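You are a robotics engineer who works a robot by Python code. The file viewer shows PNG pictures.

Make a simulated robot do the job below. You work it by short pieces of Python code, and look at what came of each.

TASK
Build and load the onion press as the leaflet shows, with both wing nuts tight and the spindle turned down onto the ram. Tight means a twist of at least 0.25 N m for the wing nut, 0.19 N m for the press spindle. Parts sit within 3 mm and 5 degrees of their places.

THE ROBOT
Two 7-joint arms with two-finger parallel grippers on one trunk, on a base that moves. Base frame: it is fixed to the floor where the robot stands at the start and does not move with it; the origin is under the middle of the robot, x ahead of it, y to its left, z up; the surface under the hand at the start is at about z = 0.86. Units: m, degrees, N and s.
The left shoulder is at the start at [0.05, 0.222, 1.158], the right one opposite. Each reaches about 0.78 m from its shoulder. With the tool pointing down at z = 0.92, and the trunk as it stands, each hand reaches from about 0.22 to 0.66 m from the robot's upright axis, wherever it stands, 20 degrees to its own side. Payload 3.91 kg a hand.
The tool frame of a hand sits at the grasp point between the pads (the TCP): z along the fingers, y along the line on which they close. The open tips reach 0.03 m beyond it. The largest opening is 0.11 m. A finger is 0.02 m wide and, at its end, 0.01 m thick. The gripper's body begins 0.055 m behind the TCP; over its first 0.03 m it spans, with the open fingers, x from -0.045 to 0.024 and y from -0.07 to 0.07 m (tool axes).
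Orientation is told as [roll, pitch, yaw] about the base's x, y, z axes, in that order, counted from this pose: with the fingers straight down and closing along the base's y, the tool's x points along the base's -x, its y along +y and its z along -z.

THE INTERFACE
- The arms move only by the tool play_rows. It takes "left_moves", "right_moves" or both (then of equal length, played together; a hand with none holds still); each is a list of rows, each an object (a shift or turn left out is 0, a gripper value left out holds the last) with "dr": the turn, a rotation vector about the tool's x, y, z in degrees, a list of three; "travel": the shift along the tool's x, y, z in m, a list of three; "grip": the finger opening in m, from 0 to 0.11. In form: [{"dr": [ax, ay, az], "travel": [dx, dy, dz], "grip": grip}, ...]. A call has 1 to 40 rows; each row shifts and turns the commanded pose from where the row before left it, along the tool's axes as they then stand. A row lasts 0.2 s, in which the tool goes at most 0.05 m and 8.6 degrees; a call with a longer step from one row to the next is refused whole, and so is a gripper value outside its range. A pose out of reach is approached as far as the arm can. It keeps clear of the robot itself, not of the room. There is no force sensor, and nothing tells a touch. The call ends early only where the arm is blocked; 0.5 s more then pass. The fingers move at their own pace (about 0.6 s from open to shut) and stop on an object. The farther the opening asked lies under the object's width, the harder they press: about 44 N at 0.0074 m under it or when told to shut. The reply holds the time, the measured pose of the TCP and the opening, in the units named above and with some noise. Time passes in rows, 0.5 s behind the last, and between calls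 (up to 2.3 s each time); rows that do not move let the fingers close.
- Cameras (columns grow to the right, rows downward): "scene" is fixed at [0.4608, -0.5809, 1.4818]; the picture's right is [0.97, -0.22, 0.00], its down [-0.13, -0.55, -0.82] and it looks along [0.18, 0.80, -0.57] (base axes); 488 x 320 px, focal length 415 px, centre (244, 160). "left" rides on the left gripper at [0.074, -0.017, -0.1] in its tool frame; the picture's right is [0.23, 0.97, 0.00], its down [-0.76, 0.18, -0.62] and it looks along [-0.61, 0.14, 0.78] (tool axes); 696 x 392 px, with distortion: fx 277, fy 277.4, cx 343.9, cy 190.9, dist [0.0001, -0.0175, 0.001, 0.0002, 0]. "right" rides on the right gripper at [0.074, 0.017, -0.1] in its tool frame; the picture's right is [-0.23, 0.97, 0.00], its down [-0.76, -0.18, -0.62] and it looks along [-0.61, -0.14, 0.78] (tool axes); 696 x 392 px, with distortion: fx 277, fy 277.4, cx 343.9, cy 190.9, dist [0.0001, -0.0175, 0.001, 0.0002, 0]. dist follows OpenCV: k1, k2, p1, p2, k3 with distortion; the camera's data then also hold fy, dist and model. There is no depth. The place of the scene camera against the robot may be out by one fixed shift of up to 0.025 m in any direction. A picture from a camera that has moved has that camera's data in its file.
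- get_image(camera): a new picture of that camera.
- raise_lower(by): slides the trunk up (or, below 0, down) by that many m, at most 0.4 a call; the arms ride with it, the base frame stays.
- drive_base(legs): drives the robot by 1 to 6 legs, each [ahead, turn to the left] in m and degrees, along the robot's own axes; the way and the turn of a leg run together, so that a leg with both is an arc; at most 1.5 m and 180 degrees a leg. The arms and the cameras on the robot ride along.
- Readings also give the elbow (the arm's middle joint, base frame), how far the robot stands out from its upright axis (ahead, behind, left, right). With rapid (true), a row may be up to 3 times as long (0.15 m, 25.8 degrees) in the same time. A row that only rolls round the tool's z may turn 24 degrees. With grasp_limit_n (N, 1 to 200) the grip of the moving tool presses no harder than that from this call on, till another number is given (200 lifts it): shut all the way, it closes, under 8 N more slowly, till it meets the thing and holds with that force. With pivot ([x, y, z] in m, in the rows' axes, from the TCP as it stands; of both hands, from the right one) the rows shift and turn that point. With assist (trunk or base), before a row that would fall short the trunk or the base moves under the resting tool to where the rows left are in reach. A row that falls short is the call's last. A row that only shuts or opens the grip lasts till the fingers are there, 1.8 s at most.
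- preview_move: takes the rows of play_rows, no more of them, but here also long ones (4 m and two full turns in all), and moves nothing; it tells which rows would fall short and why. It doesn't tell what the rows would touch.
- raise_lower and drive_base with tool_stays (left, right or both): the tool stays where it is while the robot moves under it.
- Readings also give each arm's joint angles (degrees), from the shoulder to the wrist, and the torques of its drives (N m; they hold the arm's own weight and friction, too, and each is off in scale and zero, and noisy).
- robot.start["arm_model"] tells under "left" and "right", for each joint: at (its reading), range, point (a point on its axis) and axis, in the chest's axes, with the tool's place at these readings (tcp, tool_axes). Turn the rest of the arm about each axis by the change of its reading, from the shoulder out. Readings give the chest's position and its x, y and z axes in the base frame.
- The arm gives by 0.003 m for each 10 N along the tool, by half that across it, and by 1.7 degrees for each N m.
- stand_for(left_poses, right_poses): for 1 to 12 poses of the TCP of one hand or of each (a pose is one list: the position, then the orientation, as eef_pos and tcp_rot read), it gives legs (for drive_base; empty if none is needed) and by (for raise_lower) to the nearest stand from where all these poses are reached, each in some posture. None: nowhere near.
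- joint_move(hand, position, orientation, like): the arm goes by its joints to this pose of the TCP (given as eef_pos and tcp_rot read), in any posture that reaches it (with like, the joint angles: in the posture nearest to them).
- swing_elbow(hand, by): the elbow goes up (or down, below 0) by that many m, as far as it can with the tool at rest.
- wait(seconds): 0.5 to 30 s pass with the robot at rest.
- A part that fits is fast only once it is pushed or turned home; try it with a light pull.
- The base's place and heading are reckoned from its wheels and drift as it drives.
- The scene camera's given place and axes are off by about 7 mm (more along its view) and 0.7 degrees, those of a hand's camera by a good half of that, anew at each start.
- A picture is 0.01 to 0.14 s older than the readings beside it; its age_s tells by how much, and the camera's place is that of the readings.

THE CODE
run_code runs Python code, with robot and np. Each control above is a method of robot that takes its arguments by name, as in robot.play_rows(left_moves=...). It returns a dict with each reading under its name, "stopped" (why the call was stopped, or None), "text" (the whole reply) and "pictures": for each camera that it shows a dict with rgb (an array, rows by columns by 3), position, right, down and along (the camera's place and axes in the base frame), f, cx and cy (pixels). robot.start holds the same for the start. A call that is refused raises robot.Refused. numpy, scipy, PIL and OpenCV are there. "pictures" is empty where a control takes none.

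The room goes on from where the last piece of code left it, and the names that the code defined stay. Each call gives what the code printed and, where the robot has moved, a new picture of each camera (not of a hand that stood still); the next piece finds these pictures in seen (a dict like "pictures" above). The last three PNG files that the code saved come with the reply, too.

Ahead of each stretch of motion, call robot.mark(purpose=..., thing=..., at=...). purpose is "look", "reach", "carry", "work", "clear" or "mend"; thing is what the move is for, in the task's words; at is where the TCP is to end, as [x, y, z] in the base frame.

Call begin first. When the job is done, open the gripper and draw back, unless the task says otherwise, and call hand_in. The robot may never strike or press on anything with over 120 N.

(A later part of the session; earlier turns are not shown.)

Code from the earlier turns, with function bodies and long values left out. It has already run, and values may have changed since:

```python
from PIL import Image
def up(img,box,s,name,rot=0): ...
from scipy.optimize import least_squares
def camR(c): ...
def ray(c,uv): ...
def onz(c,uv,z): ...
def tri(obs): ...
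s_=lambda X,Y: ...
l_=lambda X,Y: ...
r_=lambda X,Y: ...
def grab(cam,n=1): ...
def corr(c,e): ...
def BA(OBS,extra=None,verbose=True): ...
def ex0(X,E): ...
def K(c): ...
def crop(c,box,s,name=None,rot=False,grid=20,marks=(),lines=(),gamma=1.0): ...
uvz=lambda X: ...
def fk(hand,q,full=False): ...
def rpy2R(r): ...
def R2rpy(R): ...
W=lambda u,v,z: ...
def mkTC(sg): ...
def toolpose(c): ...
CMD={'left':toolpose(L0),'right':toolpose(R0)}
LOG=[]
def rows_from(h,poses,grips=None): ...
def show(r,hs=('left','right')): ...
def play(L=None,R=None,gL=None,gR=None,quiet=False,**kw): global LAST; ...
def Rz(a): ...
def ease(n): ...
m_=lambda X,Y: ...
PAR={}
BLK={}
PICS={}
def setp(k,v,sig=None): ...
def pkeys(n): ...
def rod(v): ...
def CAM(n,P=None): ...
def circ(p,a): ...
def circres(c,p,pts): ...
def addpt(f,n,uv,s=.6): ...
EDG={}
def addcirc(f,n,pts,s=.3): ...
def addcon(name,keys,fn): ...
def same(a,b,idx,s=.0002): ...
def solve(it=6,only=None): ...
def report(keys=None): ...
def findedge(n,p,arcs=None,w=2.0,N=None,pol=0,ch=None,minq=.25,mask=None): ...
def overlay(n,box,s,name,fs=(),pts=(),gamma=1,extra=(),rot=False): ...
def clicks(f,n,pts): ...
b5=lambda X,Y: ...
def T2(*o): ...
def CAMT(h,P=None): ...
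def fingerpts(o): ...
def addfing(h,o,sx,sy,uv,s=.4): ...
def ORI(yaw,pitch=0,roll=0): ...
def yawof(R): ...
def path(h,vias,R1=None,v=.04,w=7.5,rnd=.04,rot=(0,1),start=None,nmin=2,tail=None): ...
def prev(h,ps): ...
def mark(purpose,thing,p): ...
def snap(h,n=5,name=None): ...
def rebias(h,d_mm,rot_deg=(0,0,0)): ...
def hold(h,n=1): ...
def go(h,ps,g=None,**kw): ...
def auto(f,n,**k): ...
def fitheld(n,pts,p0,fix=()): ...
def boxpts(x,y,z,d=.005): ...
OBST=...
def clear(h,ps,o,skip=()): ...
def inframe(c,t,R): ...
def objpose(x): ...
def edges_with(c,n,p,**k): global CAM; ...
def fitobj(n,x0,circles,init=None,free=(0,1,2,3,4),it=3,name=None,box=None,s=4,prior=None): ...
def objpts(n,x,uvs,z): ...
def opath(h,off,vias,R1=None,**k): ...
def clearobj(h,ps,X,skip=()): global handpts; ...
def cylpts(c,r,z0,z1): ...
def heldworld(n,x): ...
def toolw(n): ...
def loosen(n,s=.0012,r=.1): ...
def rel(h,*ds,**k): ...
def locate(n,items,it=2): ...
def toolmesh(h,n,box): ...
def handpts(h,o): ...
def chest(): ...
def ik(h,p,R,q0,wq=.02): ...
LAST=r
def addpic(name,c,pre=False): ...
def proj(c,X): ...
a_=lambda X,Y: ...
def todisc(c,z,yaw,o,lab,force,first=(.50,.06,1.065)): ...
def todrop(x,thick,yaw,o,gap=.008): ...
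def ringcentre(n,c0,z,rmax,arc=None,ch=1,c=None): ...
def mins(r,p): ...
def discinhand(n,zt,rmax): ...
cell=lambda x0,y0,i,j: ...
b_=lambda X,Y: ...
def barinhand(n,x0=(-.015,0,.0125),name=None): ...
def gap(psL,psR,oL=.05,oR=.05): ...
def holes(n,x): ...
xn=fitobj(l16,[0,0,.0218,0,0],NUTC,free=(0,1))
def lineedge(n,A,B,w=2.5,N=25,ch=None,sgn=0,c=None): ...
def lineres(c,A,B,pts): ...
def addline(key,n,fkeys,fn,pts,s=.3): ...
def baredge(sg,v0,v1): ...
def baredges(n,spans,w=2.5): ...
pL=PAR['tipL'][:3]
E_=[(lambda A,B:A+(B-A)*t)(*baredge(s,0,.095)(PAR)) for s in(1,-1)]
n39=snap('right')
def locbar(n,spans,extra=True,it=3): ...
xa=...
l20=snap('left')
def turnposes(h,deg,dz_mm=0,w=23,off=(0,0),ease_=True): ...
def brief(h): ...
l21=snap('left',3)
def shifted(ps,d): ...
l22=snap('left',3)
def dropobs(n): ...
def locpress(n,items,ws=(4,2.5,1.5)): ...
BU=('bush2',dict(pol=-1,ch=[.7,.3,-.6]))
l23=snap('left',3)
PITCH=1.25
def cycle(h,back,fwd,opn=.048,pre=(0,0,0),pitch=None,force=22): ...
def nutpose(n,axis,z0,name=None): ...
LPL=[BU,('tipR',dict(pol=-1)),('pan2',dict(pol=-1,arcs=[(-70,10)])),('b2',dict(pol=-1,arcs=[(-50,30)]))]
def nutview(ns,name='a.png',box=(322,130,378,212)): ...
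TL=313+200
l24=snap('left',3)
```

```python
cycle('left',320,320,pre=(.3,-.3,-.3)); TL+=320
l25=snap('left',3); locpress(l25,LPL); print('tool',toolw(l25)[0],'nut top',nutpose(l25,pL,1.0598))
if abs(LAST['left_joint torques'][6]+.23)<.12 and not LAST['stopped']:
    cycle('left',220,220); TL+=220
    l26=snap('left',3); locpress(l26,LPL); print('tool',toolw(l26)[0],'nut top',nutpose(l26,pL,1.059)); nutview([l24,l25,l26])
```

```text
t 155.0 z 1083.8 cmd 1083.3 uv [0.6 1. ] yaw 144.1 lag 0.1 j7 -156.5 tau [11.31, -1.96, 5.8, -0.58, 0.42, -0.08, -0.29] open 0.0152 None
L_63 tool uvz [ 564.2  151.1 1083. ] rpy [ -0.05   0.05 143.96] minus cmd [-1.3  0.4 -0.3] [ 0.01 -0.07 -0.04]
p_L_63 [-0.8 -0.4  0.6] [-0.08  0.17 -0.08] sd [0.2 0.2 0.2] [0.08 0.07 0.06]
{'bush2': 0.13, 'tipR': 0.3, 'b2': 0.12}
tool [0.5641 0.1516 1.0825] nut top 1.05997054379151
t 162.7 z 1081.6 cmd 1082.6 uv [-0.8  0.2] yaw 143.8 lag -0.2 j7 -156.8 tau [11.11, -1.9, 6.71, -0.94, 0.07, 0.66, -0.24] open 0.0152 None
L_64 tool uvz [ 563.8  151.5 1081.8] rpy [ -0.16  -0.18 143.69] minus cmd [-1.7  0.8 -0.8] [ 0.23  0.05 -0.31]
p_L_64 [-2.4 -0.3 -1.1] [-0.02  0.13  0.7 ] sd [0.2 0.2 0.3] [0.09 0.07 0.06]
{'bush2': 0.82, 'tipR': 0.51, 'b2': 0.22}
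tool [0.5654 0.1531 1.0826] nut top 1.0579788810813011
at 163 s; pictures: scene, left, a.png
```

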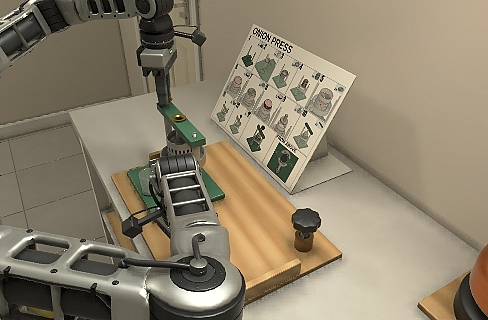

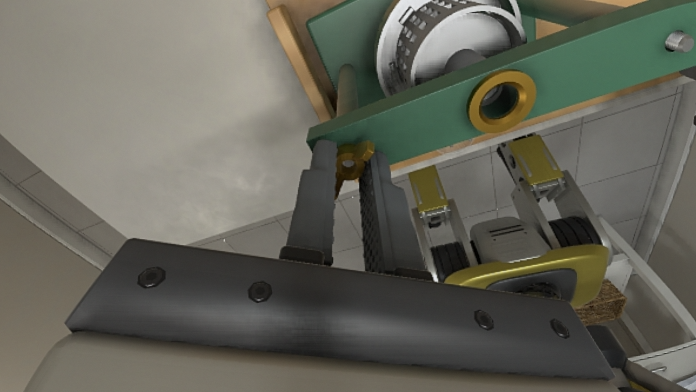

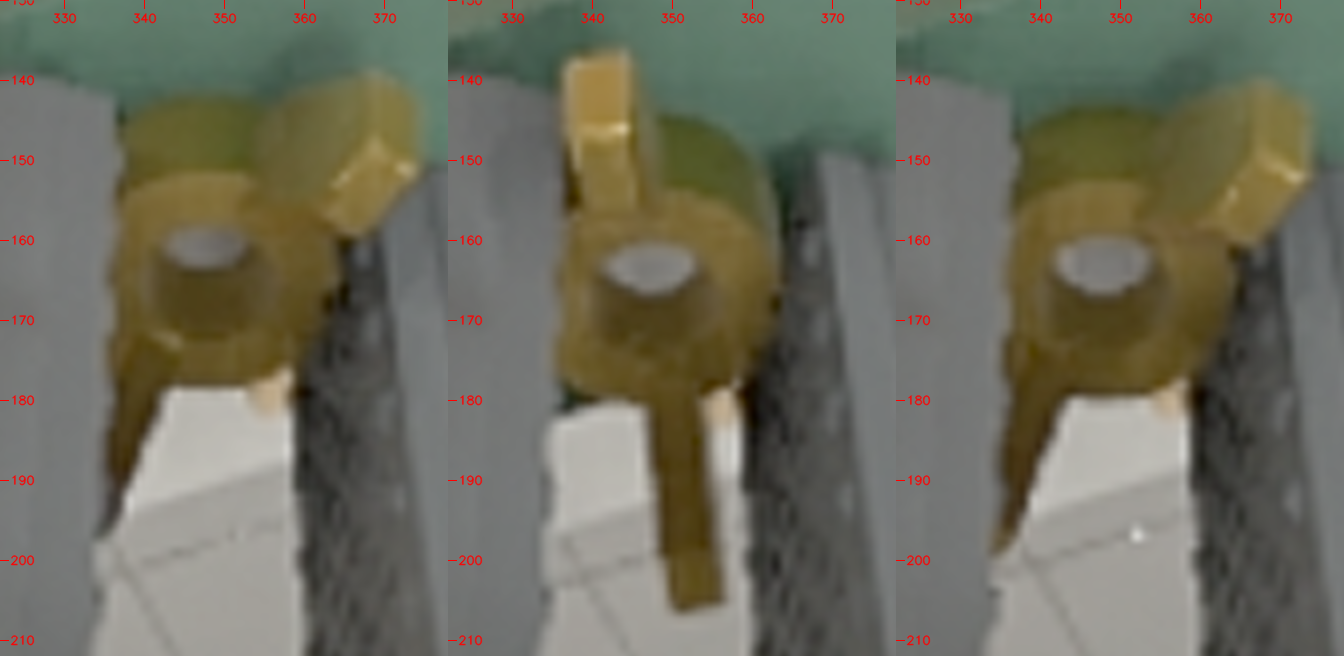

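```python
def locpress(n,items,ws=(4,2.5,1.5),init=None):
    dropobs(n); loosen(n,.0012)
    if init is not None: PAR['p_'+n][:]=init
    for f,k in items[:1]:
        for w in(6,4): auto(f,n,w=w,**k); solve(3,only={'p_'+n})
    for w in ws:
        for f,k in items: auto(f,n,w=w,**k)
        solve(3,only={'p_'+n})
    print(n,'err',np.round(PAR['p_'+n][:3]*1000,1),np.round(np.degrees(PAR['p_'+n][3:]),2),{k[0]:round(float(np.median(np.abs(b[1](PAR)*b[2]))),2) for k,b in BLK.items() if k[1]==n})
LPL=[BU,('tipR',dict(pol=-1)),('pan2',dict(pol=-1,arcs=[(-70,10)])),('b2',dict(pol=-1,arcs=[(-50,30)]))]
for n in(l24,l25,l26):
    locpress(n,LPL); print('tool',toolw(n)[0],'nut top',nutpose(n,pL,1.06))
overlay(l26,(300,0,696,200),3,'a.png',['bush2','pan2','hoL','tipR','b2'],['bFL'],extra=E_,gamma=.8)
s6=snap('scene',4)
Image.fromarray(np.hstack([crop(PICS[n],(105,90,245,230),5,None) for n in('S0',s6)])).save('b.png')
```

```text
L_62 err [-1.2 -0.3  1. ] [-0.13  0.26 -0.19] {'bush2': 0.19, 'tipR': 0.29, 'b2': 0.13}
tool [0.5634 0.1522 1.0837] nut top 1.0608718887393067
L_63 err [-0.8 -0.4  0.6] [-0.08  0.16 -0.07] {'bush2': 0.13, 'tipR': 0.27, 'b2': 0.12}
tool [0.5642 0.1516 1.0825] nut top 1.0599823038564589
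L_64 err [-1.1 -0.8  1.3] [-0.19  0.33 -0.3 ] {'bush2': 0.22, 'tipR': 0.31, 'b2': 0.22}
tool [0.5635 0.152  1.0806] nut top 1.0586802794889645
at 163 s; pictures: a.png, b.png
```

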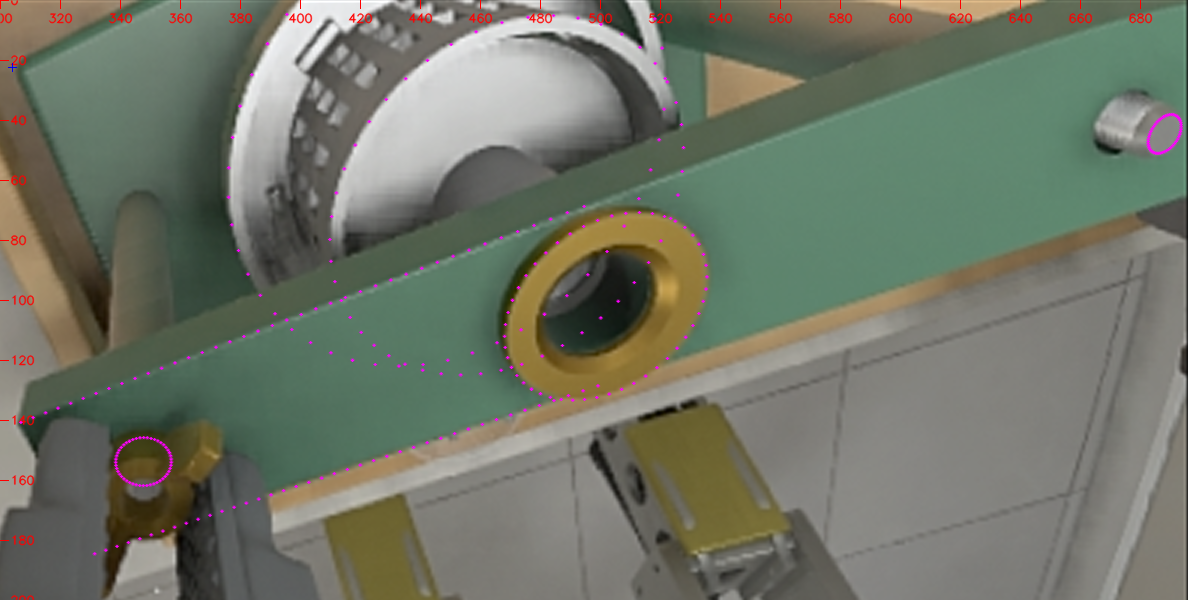

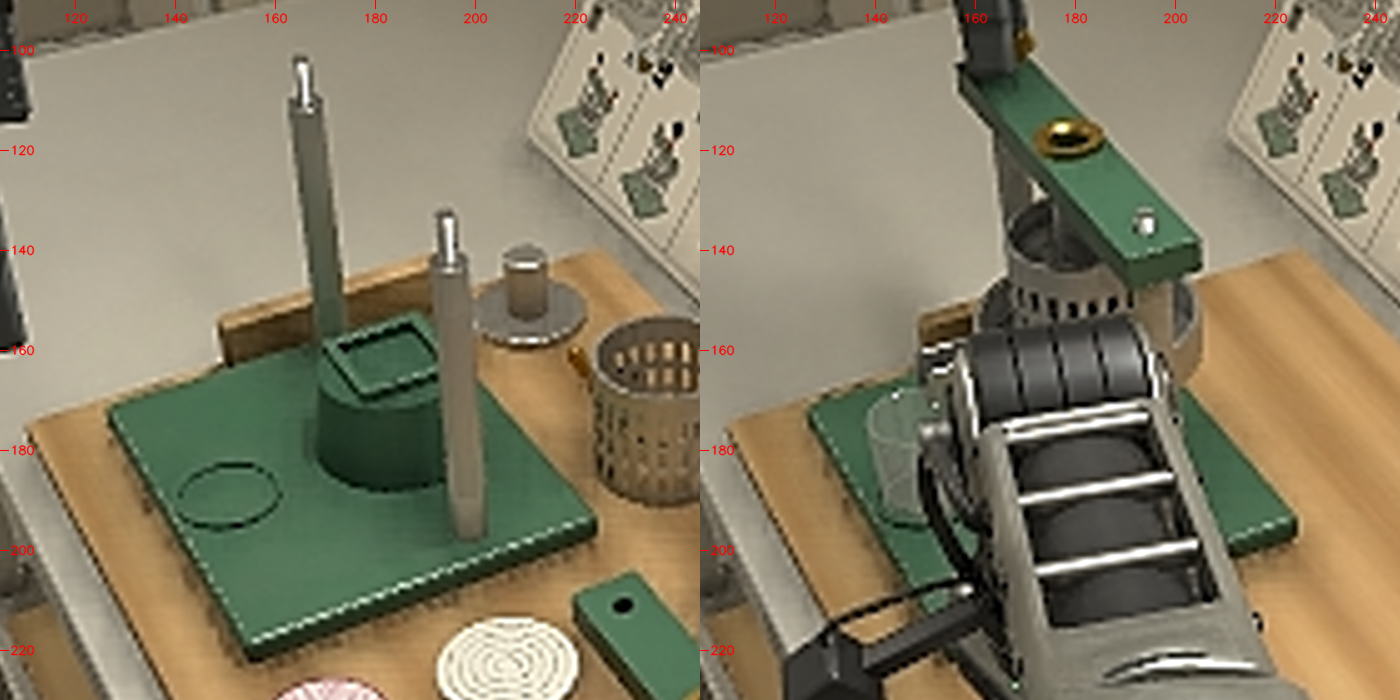

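```python
PITCH=1.3
cycle('left',320,320,pre=(.2,-.2,0)); TL+=320
l27=snap('left',3); locpress(l27,LPL); zt=nutpose(l27,pL,1.0578); print('tool',toolw(l27)[0],'nut top',zt)
if abs(LAST['left_joint torques'][6]+.23)<.12 and not LAST['stopped'] and zt>1.0570:
    cycle('left',220,220); TL+=220
    l28=snap('left',3); locpress(l28,LPL); print('tool',toolw(l28)[0],'nut top',nutpose(l28,pL,1.057)); nutview([l26,l27,l28])
```

```text
t 171.7 z 1081.9 cmd 1081.4 uv [-0.2  1.8] yaw 143.8 lag -0.2 j7 -156.8 tau [11.21, -0.36, 6.36, -1.09, -0.01, -0.03, -0.29] open 0.0152 None
L_66 tool uvz [ 563.9  151.6 1081. ] rpy [ -0.05   0.19 143.76] minus cmd [-1.7  1.1 -0.4] [-0.07 -0.18 -0.24]
L_66 err [-0.4 -1.4  1.1] [-0.11  0.19 -0.05] {'bush2': 0.24, 'tipR': 0.23, 'b2': 0.14}
tool [0.5641 0.1515 1.0795] nut top 1.0576287745846626
t 179.0 z 1080.7 cmd 1080.6 uv [-2.6  0.2] yaw 143.7 lag -0.3 j7 -156.6 tau [11.18, -1.77, 6.96, -0.8, -0.08, 0.62, -0.26] open 0.0152 None
L_67 tool uvz [ 563.8  152.1 1079.6] rpy [ -0.09   0.03 143.77] minus cmd [-1.8  1.6 -1. ] [ 0.06 -0.08 -0.23]
L_67 err [-0.4 -0.5  1.1] [-0.11  0.22 -0.04] {'bush2': 0.3, 'tipR': 0.22, 'b2': 0.14}
tool [0.5633 0.1522 1.0786] nut top 1.0573520704256671
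at 179 s; pictures: scene, a.png
```

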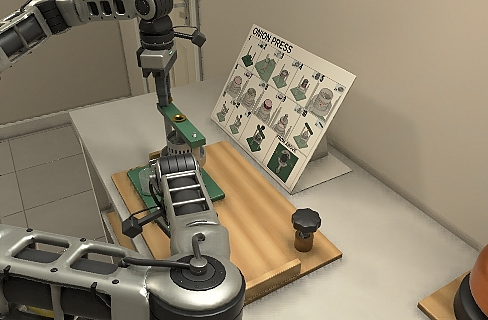

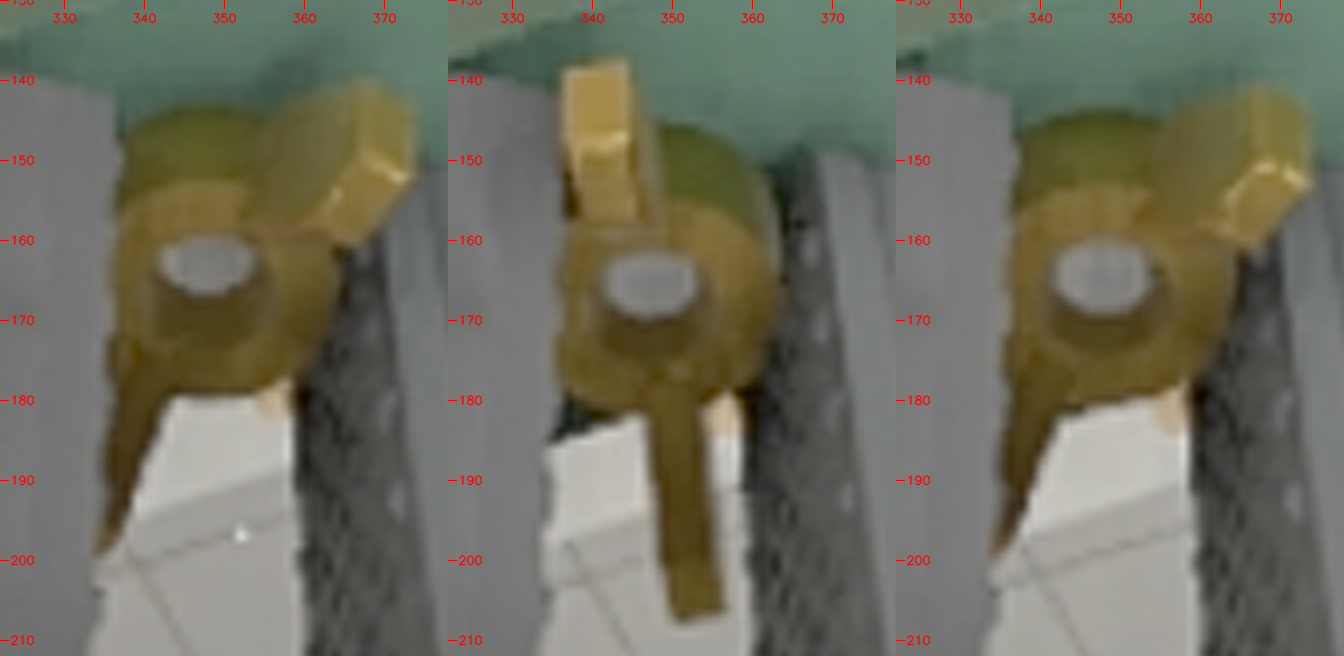

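```python
BASE7={'left':-.25,'right':0.0}
def tq(h): return (LAST[h+'_joint torques'][6]-BASE7[h])*(-1 if h=='left' else 1)
def steps(h,total,step=45,thr=.13,pitch=None):
    pitch=PITCH if pitch is None else pitch; done=0
    while done<total-1e-6:
        a=min(step,total-done); go(h,turnposes(h,a,pitch*a/360,ease_=False),quiet=True); done+=a; brief(h)
        if tq(h)>thr or LAST['stopped']: return done,True
    return done,False
cycle('left',180,90,pre=(.2,-.2,.2)); TL+=90
hit=tq('left')>.13
if not hit: d,hit=steps('left',90); TL+=d
if not hit:
    cycle('left',180,45); TL+=45; hit=tq('left')>.13
    if not hit: d,hit=steps('left',135); TL+=d
print(TL,hit); l29=snap('left',3); nutview([l28,l29])
```

```text
t 184.7 z 1079.2 cmd 1080.5 uv [-2.1  0.6] yaw -126.2 lag -0.2 j7 -67.2 tau [11.46, -0.11, 6.74, -2.48, -0.81, 0.01, -0.27] open 0.0152 None
t 185.4 z 1078.2 cmd 1080.3 uv [-3.   0.3] yaw -171.2 lag -0.2 j7 -112.0 tau [11.8, -0.51, 6.69, -2.2, -0.98, 0.64, -0.3] open 0.0152 None
t 186.3 z 1078.4 cmd 1080.2 uv [-2.8  2.2] yaw 143.6 lag -0.4 j7 -156.9 tau [11.83, -1.49, 6.85, -1.78, -0.53, 1.35, -0.27] open 0.0152 None
t 191.4 z 1079.3 cmd 1080.0 uv [-0.8  0.5] yaw -81.0 lag 0.0 j7 -22.4 tau [11.37, -0.45, 6.35, -1.57, -0.28, -0.2, -0.45] open 0.0152 None
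1818 True
L_68 tool uvz [ 564.1  150.  1078.4] rpy [  0.09   0.12 -81.13] minus cmd [-1.7 -0.4 -1.6] [ 0.13 -0.07 -0.13]
at 191 s; pictures: scene, left, a.png
```

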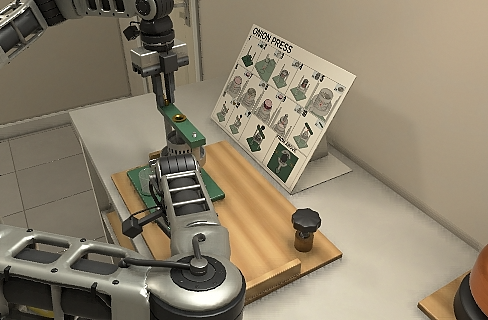

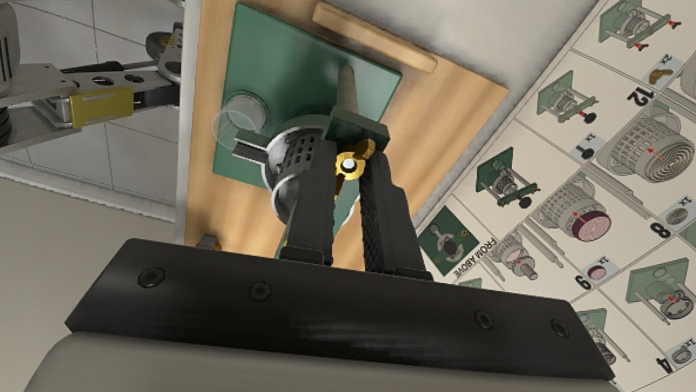

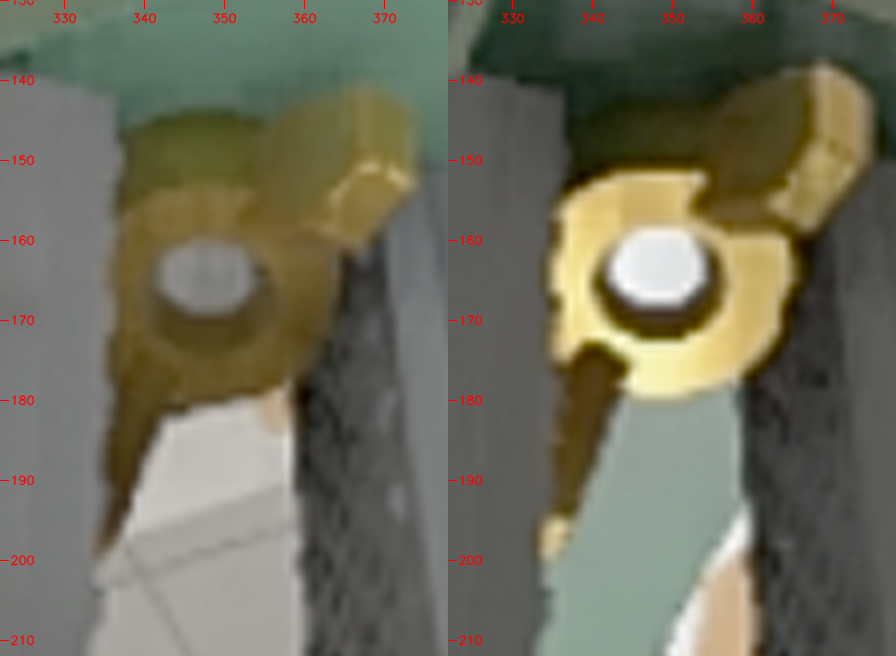

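```python
BASE7['left']=-.22
def tighten(h,goal,step=5,nmax=10):
    tot=0
    for i in range(nmax):
        go(h,turnposes(h,step,0,ease_=False),quiet=True,grasp_limit_n=45); tot+=step; brief(h)
        if tq(h)>=goal or LAST['stopped']: break
    print('turned',tot,'torque',round(tq(h),2)); return tot
TL+=tighten('left',.40,nmax=6); l30=snap('left',3); nutview([l29,l30])
```

```text
t 192.1 z 1079.3 cmd 1080.0 uv [-0.9  0.5] yaw -85.8 lag 0.2 j7 -27.1 tau [11.41, -0.65, 6.21, -1.19, -0.13, -0.1, -0.41] open 0.0149 None
t 192.7 z 1079.3 cmd 1080.0 uv [-1.   0.5] yaw -90.6 lag 0.4 j7 -31.9 tau [10.94, -0.89, 6.31, -0.98, -0.19, -0.11, -0.47] open 0.0149 None
t 193.2 z 1079.3 cmd 1080.0 uv [-1.1  0.5] yaw -95.7 lag 0.3 j7 -36.9 tau [10.66, -0.51, 6.43, -0.79, -0.23, -0.01, -0.48] open 0.0149 None
t 193.7 z 1079.3 cmd 1080.0 uv [-1.2  0.5] yaw -100.7 lag 0.3 j7 -41.8 tau [11.07, -0.98, 6.4, -1.31, -0.18, -0.17, -0.49] open 0.0149 None
t 194.2 z 1079.3 cmd 1080.0 uv [-1.3  0.6] yaw -105.6 lag 0.4 j7 -46.7 tau [11.56, -0.72, 6.28, -1.94, -0.77, 0.11, -0.53] open 0.0149 None
t 194.9 z 1079.3 cmd 1080.0 uv [-1.3  0.6] yaw -110.8 lag 0.2 j7 -51.8 tau [11.49, -0.36, 6.52, -2.42, -0.73, 0.01, -0.56] open 0.0149 None
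turned 30 torque 0.34
L_69 tool uvz [ 565.   150.4 1079.6] rpy [  -0.2     0.08 -110.79] minus cmd [-0.9  0.1 -0.4] [0.15 0.16 0.21]
at 195 s; pictures: scene, left, a.png
```

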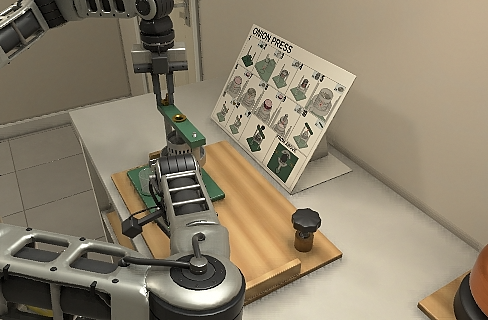

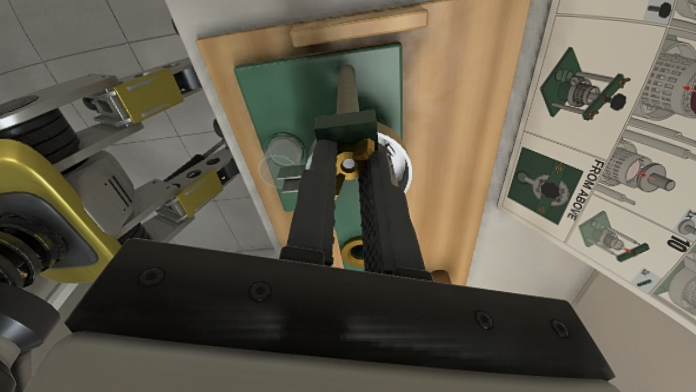

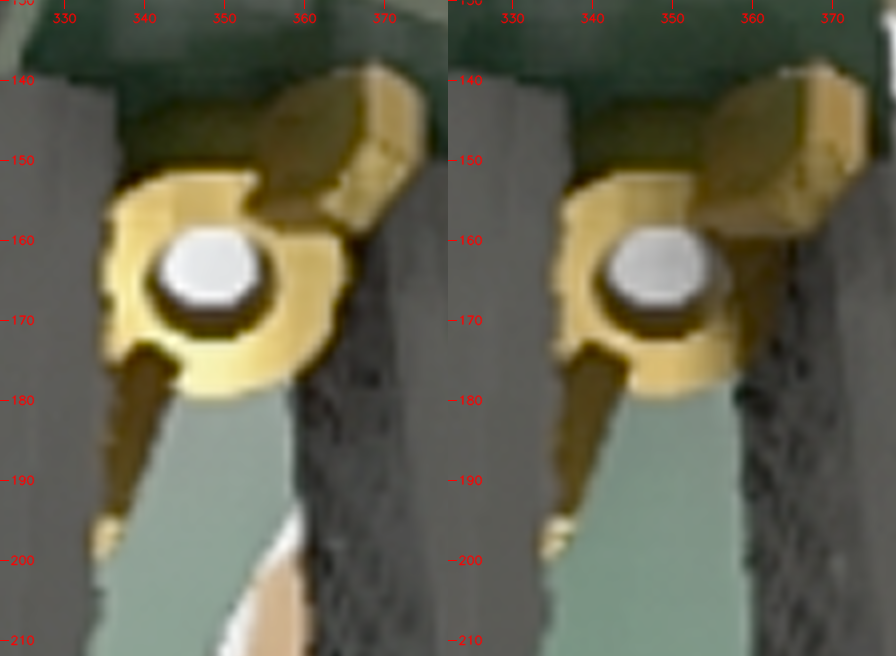

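```python
TL+=tighten('left',.44,step=10,nmax=3); l31=snap('left',3); nutview([l30,l31]); print(TL)
```

```text
t 195.4 z 1079.0 cmd 1080.0 uv [-1.   0.4] yaw -120.5 lag 0.5 j7 -62.0 tau [11.61, -0.86, 6.35, -2.68, -0.88, 0.05, -0.56] open 0.015 None
t 196.0 z 1079.0 cmd 1080.0 uv [-1.2  0.6] yaw -130.4 lag 0.6 j7 -71.6 tau [11.77, -0.79, 6.34, -1.83, -0.85, -0.08, -0.58] open 0.015 None
t 196.5 z 1078.9 cmd 1080.0 uv [-1.2  0.8] yaw -140.4 lag 0.6 j7 -81.5 tau [11.49, -0.84, 6.63, -1.84, -0.72, 0.06, -0.58] open 0.015 None
turned 30 torque 0.36
L_70 tool uvz [ 563.1  151.5 1078.6] rpy [  -0.32   -0.14 -140.63] minus cmd [-2.7  1.2 -1.4] [0.16 0.32 0.37]
1878
at 196 s; pictures: scene, left, a.png
```

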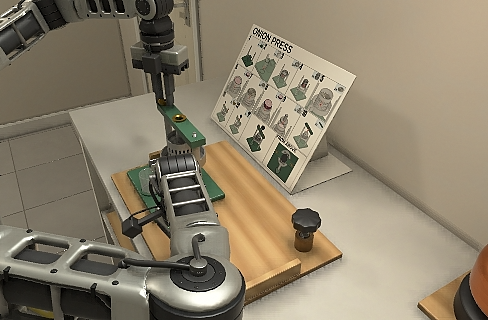

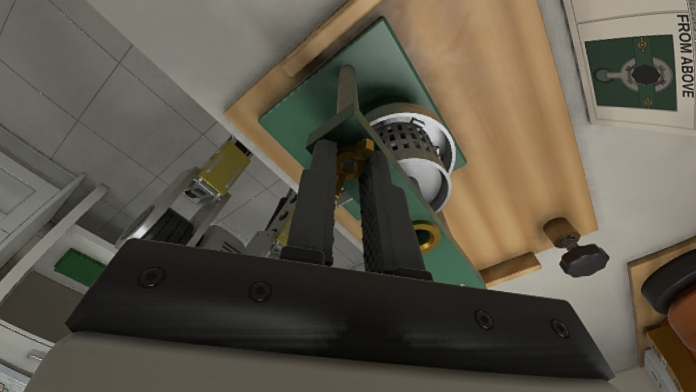

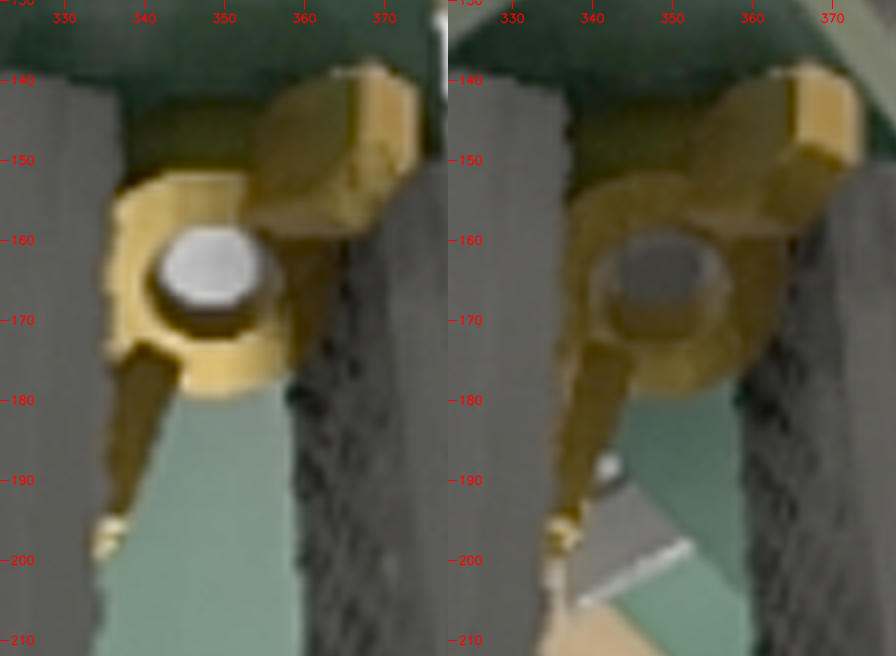

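```python
s7=snap('scene',4)
Image.fromarray(np.hstack([crop(PICS[n],(105,80,245,230),5,None) for n in(s6,s7)])).save('b.png')
overlay(l31,(220,0,520,300),4,'a.png',['bush2','pan2','b2'],['bFL','bFR','tFL','knob'],extra=E_,gamma=.8)
```

```text
at 196 s; pictures: b.png, a.png
```

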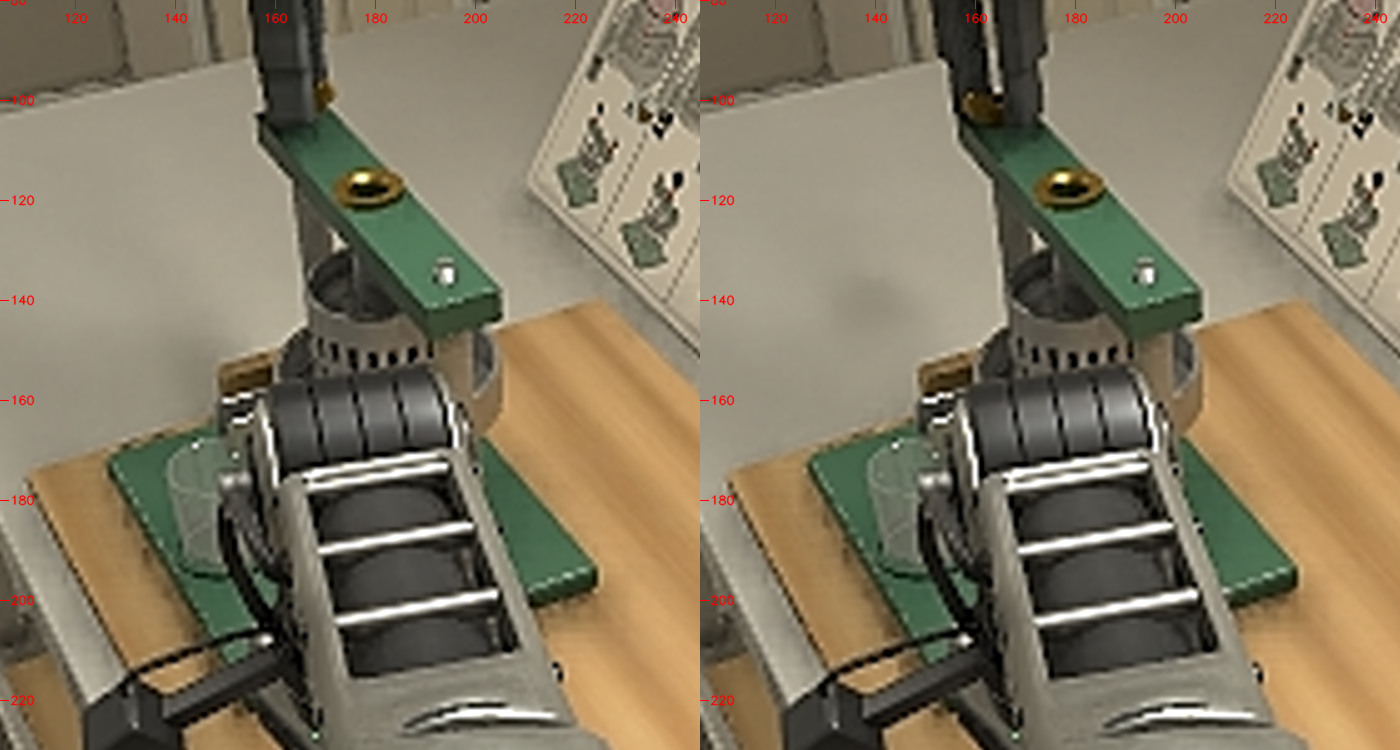

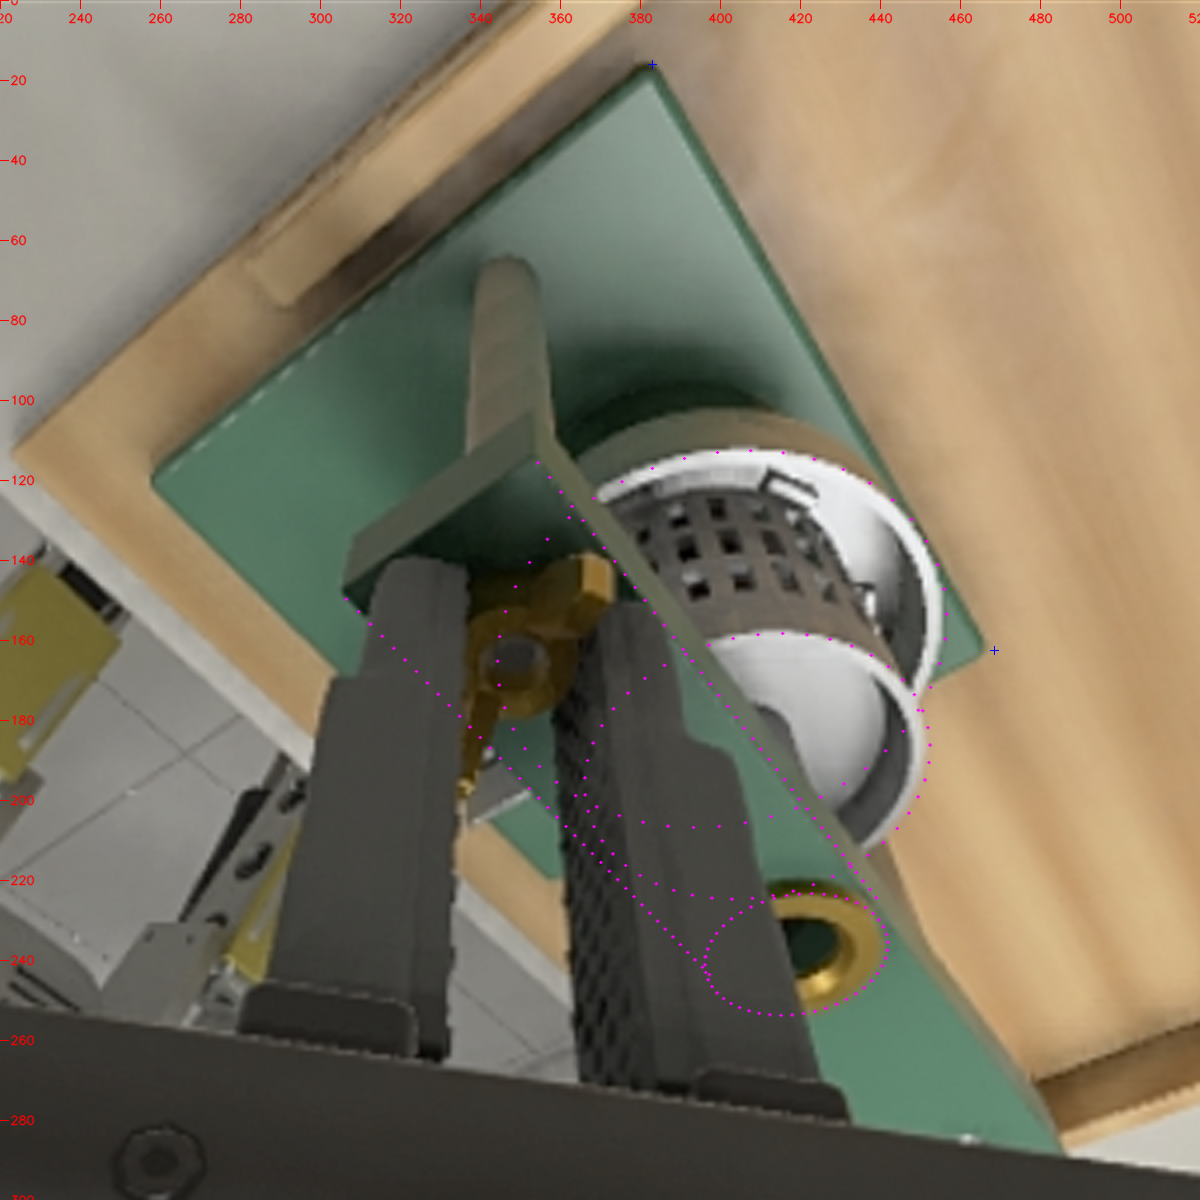

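```python
def avg7(h,n=5):
    global LAST
    v=[]
    for i in range(n):
        LAST=robot.wait(seconds=.5); v.append(LAST[h+'_joint torques'][6])
    print(v,np.mean(v)); return np.mean(v)
free=[l['left_joint torques'][6] for l in LOG[:45] if 'left_joint torques' in l]; print('free left',np.mean(free),np.std(free),len(free))
free=[l['right_joint torques'][6] for l in LOG if 'right_joint torques' in l]; print('free right',np.mean(free),np.std(free))
avg7('left',4);
```

```text
free left -0.21622222222222223 0.02627114081090071 45
free right -0.0026470588235294125 0.039504938152189334
[-0.44, -0.39, -0.36, -0.33] -0.38
at 198 s; pictures: scene
```

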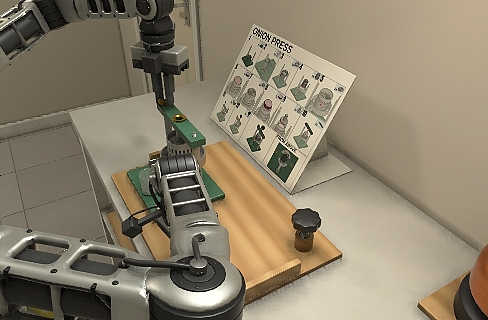

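```python
TL+=tighten('left',.40,step=15,nmax=1); l32=snap('left',3); nutview([l31,l32])
```

```text
t 199.1 z 1079.2 cmd 1080.0 uv [-0.7  1.6] yaw -155.7 lag 0.3 j7 -96.8 tau [11.66, -1.45, 6.52, -1.14, -0.2, 0.29, -0.45] open 0.0159 None
turned 15 torque 0.23
L_72 tool uvz [ 565.   151.7 1078.4] rpy [  -0.25   -0.02 -155.76] minus cmd [-0.9  1.4 -1.5] [0.22 0.12 0.24]
at 199 s; pictures: scene, left, a.png
```

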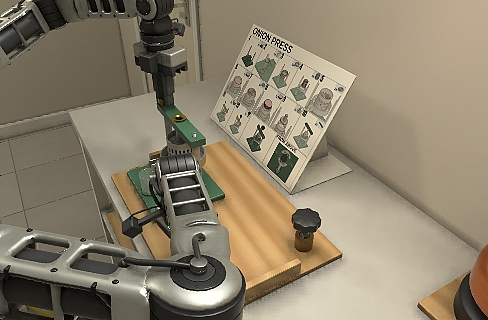

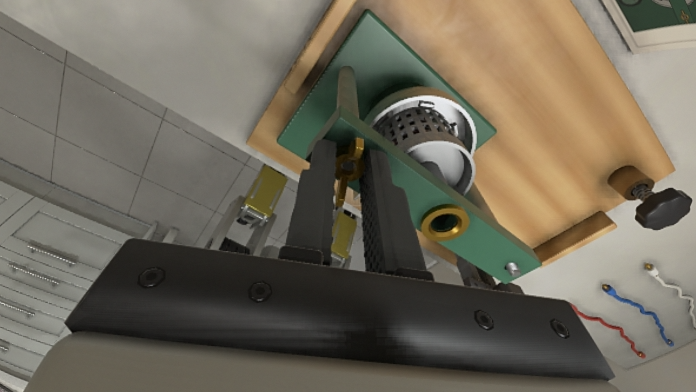

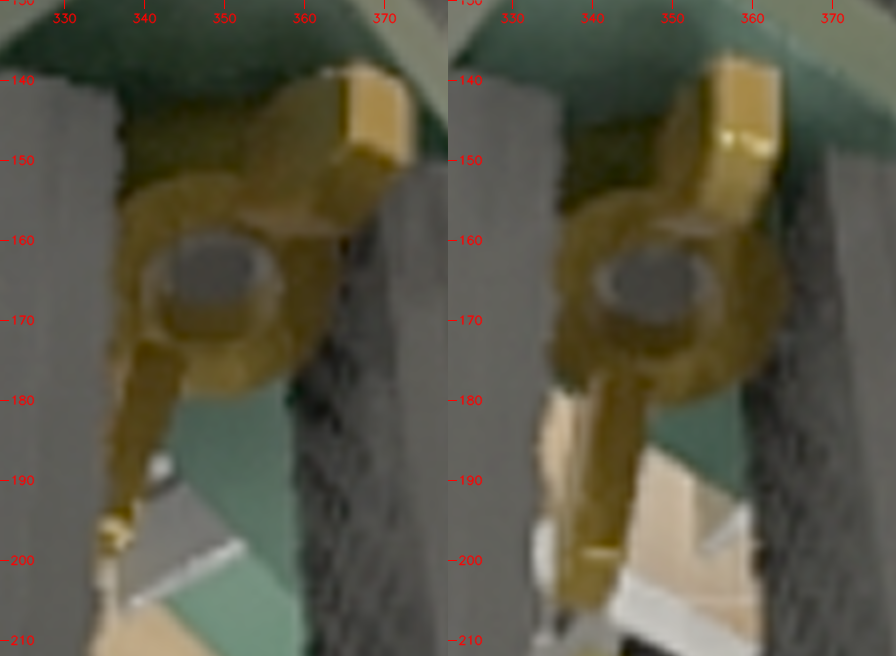

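```python
def wingrel(n,z=.0122):
    ct=CAMT(PICS[n]['cam']); return ct
go('left',turnposes('left',24,0,w=12,ease_=False),quiet=True); brief('left'); l33=snap('left',3)
if tq('left')<.42: tighten('left',.42,step=5,nmax=2)
l34=snap('left',3); nutview([l32,l33,l34])
```

```text
t 199.9 z 1079.2 cmd 1080.0 uv [-0.4  1.5] yaw -179.8 lag 0.2 j7 -120.5 tau [11.01, -2.33, 6.37, -0.57, 0.01, 0.43, -0.33] open 0.015 None
L_73 tool uvz [ 565.3  152.4 1078.2] rpy [  -0.11    0.26 -179.92] minus cmd [-0.5  2.1 -1.8] [ 0.11 -0.26  0.08]
t 200.3 z 1079.2 cmd 1080.0 uv [-0.4  1.6] yaw 175.7 lag 0.7 j7 -124.9 tau [11.83, -2.37, 6.11, 0.01, 0.05, 0.17, -0.57] open 0.015 None
t 200.9 z 1079.2 cmd 1080.0 uv [-0.4  1.5] yaw 170.6 lag 0.6 j7 -130.1 tau [11.61, -2.21, 6.66, -0.71, -0.1, 0.75, -0.62] open 0.0151 None
turned 10 torque 0.4
L_74 tool uvz [ 564.4  149.8 1079.2] rpy [ -0.12   0.06 170.67] minus cmd [-1.5 -0.5 -0.8] [ 0.11 -0.08  0.67]
at 201 s; pictures: scene, left, a.png
```

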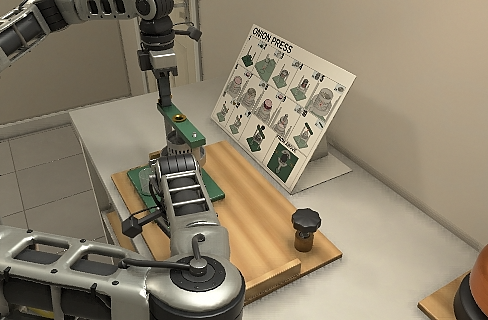

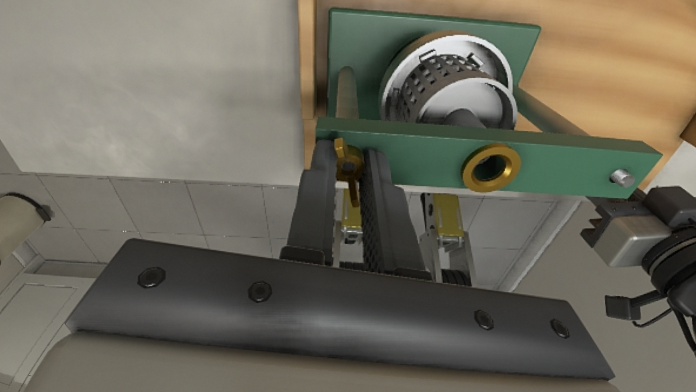

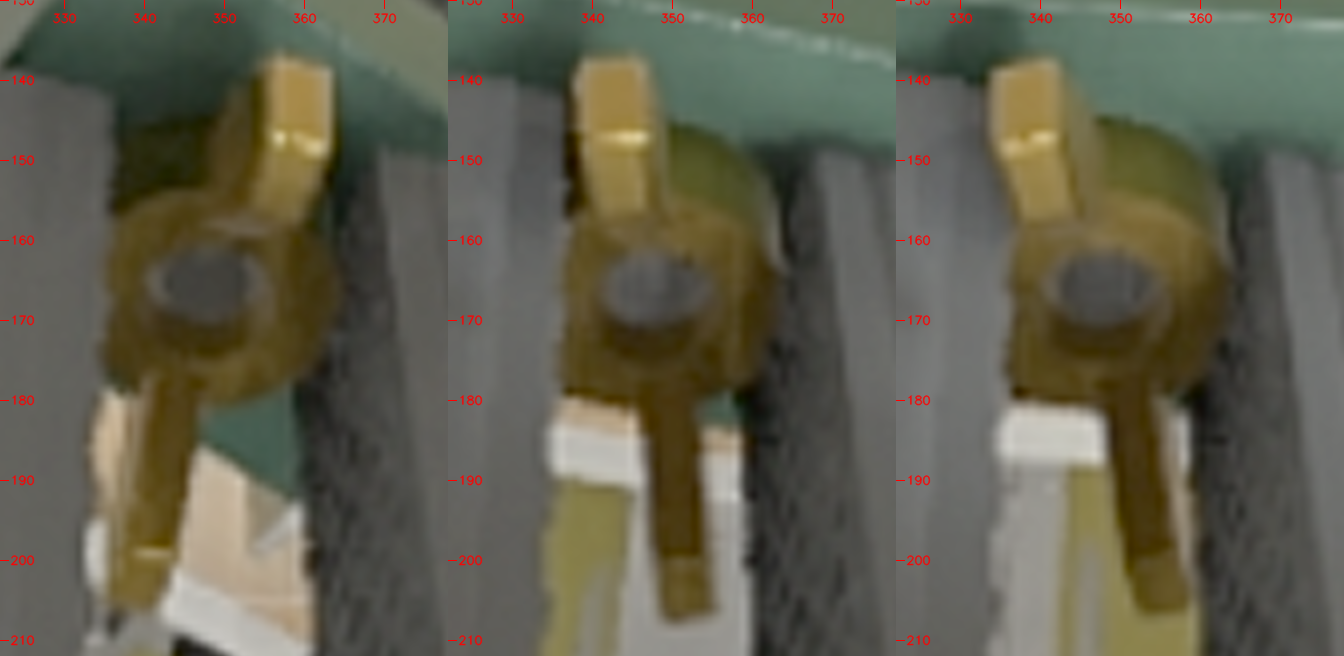

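```python
OBST['nutL']=(pL[0],pL[1],1.067,.02); pR=PAR['tipR'][:3]
p=uvz(CMD['left'][0]); psL=path('left',[(p[0],p[1],1.135),(.55,.32,1.17)],rnd=.025)
p=uvz(CMD['right'][0]+CMD['right'][1]@xa[:3])
psR=opath('right',xa[:3],[(p[0],p[1],1.06),(pR[0]-.01,pR[1]-.015,1.115),(pR[0],pR[1],1.095),(pR[0],pR[1],pR[2]+.0045+.010)],ORI(46),rnd=[.08,.03,.01],rot=(.1,.8),tail=4.5)
psL2=hold('left',1)+psL; psR2=hold('right',1)+psR
a=clear('left',psL,.048,skip=('nutL','postL','bar7','bar8')); b=clear('right',psR,.016); g=gap(psL2,psR2)
n=max(len(psL2),len(psR2)); pad=lambda x:x+[x[-1]]*(n-len(x))
t=robot.preview_move(left_moves=rows_from('left',pad(psL2)),right_moves=rows_from('right',pad(psR2)))['text']; print(t)
if min(a,b)>.004 and g>.04 and t.startswith('every'):
    mark('carry','wing nut',uvz(psR[-1][0])-[0,0,.005]); play(L=psL2,R=psR2,gL=[.048]+[None]*len(psL))
    print([l for l in LAST['text'].split('\n') if 'allow' in l])
    n40=snap('right'); l35=snap('left',3); loosen(n40,.0012)
    overlay(n40,(280,0,696,240),3,'a.png',['bush2','pan2','b2','tipR'],extra=[(lambda A,B:A+(B-A)*np.linspace(0,1,60)[:,None])(*baredge(s,-.095,.095)(PAR)) for s in(1,-1)],gamma=.8)
```

```text
clear {'ram': (39, 'finger'), 'bar4': (26, 'finger'), 'bar5': (7, 'finger'), 'bar6': (5, 'finger')}
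clear {'postR': (5, 'finger'), 'bar0': (14, 'finger'), 'bar1': (14, 'finger'), 'bar2': (14, 'finger'), 'bar3': (21, 'finger'), 'bar4': (37, 'finger')}
gap between hands 205
every row is in reach
t 204.5 stopped None chest [0.1149, 0.0144, 1.1692]
  left uvz [0.5487 0.3199 1.1687] cmd [0.55 0.32 1.17] rot [-0.1, 0.0, -174.0] cmd [   0.    0. -174.] open 0.0479 
    q [116.6, 63.0, -89.2, 91.8, 103.6, -113.9, -155.6] tau [9.08, -3.71, 5.49, -1.06, -0.13, -0.14, -0.21]
  right uvz [ 0.5632 -0.0036  1.091 ] cmd [ 0.5651 -0.0041  1.0909] rot [0.0, 0.0, 61.7] cmd [ 0.  0. 62.] open 0.0158 
    q [102.9, 5.1, -86.2, 75.6, -78.7, 97.9, -156.7] tau [11.67, 1.33, 5.94, -1.1, -0.19, -0.01, 0.09]
["left joints allow a turn about the tool's z of: [10.0, -330.0]", "right joints allow a turn about the tool's z of: [360.0, -10.0]"]
R_75 tool uvz [ 564.3   -2.7 1091.4] rpy [ 0.   -0.03 45.86] minus cmd [-0.9  1.4  0.6] [ 0.02 -0.02 -0.14]
L_76 tool uvz [ 549.1  320.1 1168. ] rpy [ -0.07   0.13 169.97] minus cmd [-0.9  0.1 -2. ] [ 0.04 -0.14 -0.03]
at 205 s; pictures: scene, right, left, a.png
```

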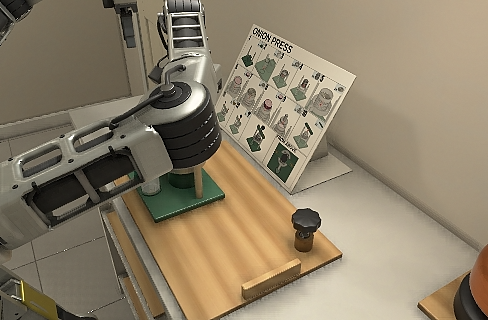

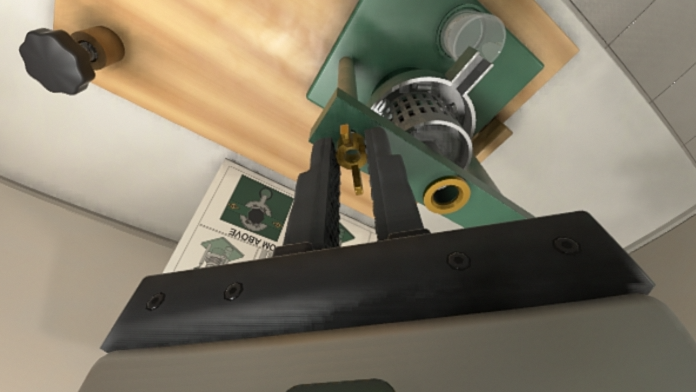

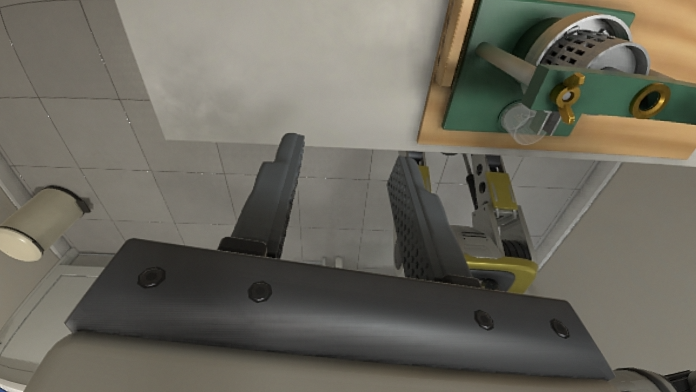

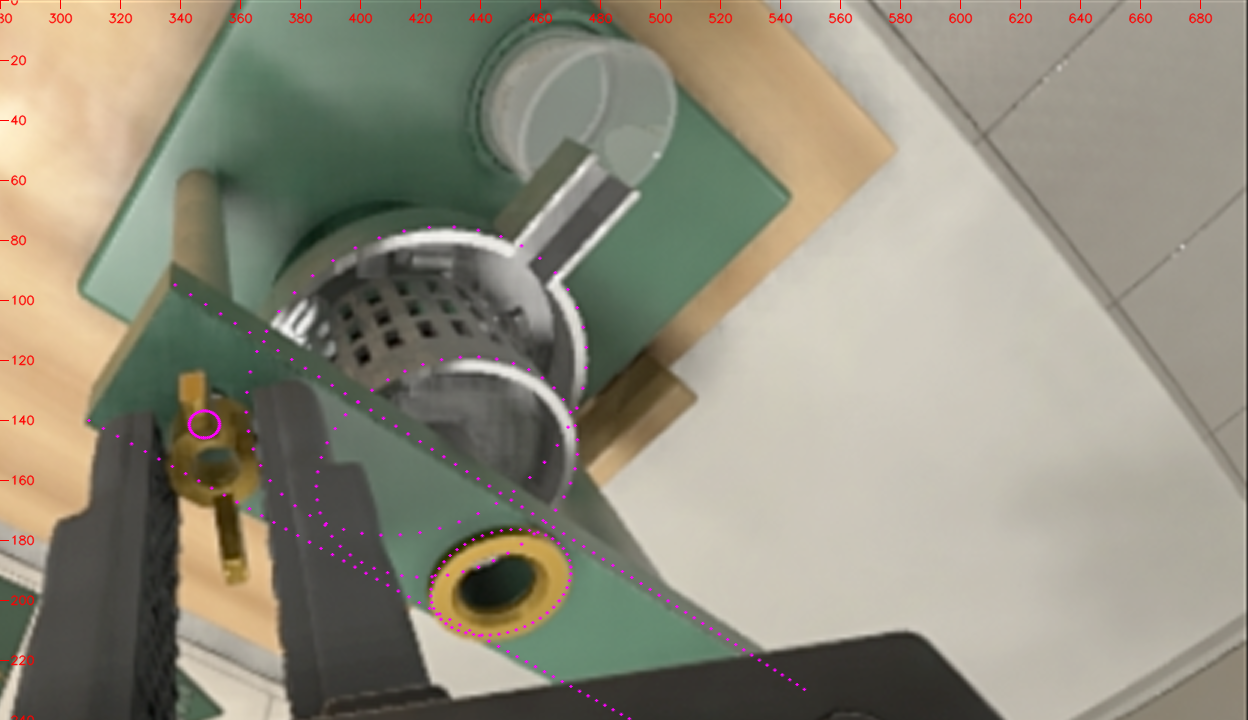

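```python
RP=[('pan2',dict(pol=-1,arcs=[(-15,25),(65,110)])),('b2',dict(pol=-1,arcs=[(10,110)])),('pbR',dict(pol=0,arcs=[(-80,80)])),('pedb',dict(pol=1,arcs=[(-30,10)]))]
locpress(n40,RP); print('base only',(heldworld(n40,xa)[0]-pR)*1000)
locpress(n40,[BU]+RP); print('with bush',(heldworld(n40,xa)[0]-pR)*1000)
baredges(n40,[(-1,-.09,-.02),(1,-.02,.03)]); solve(2,only={'p_'+n40}); print('with edges',(heldworld(n40,xa)[0]-pR)*1000)
E2=[(lambda A,B:A+(B-A)*np.linspace(0,1,60)[:,None])(*baredge(s,-.095,.095)(PAR)) for s in(1,-1)]
overlay(n40,(295,45,495,225),6,'a.png',['bush2','pan2','b2','pbR','pedb'],extra=E2,gamma=.8)
Image.fromarray(np.hstack([crop(PICS[n],(325,118,380,200),9,None,grid=10,gamma=.6,lines=l) for n,l in((n39,[]),(n40,[proj(CAM(n40),circ(np.r_[pR[:2],1.0462,.005],np.linspace(0,6.28,30)))]))])).save('b.png')
```

```text
R_75 err [-0.3 -0.6 -0.6] [-0.01 -0.01  0.05] {'pan2': 0.15, 'pbR': 0.08, 'pedb': 0.09}
base only [-1.392   0.7405 15.1788]
R_75 err [ 0.2 -1.4  0. ] [-0.09 -0.06  0.03] {'bush2': 0.33, 'pan2': 0.22, 'pbR': 0.14, 'pedb': 0.07}
with bush [-1.6222  0.9854 14.3266]
with edges [-2.0711  1.3104 13.8656]
at 205 s; pictures: a.png, b.png
```

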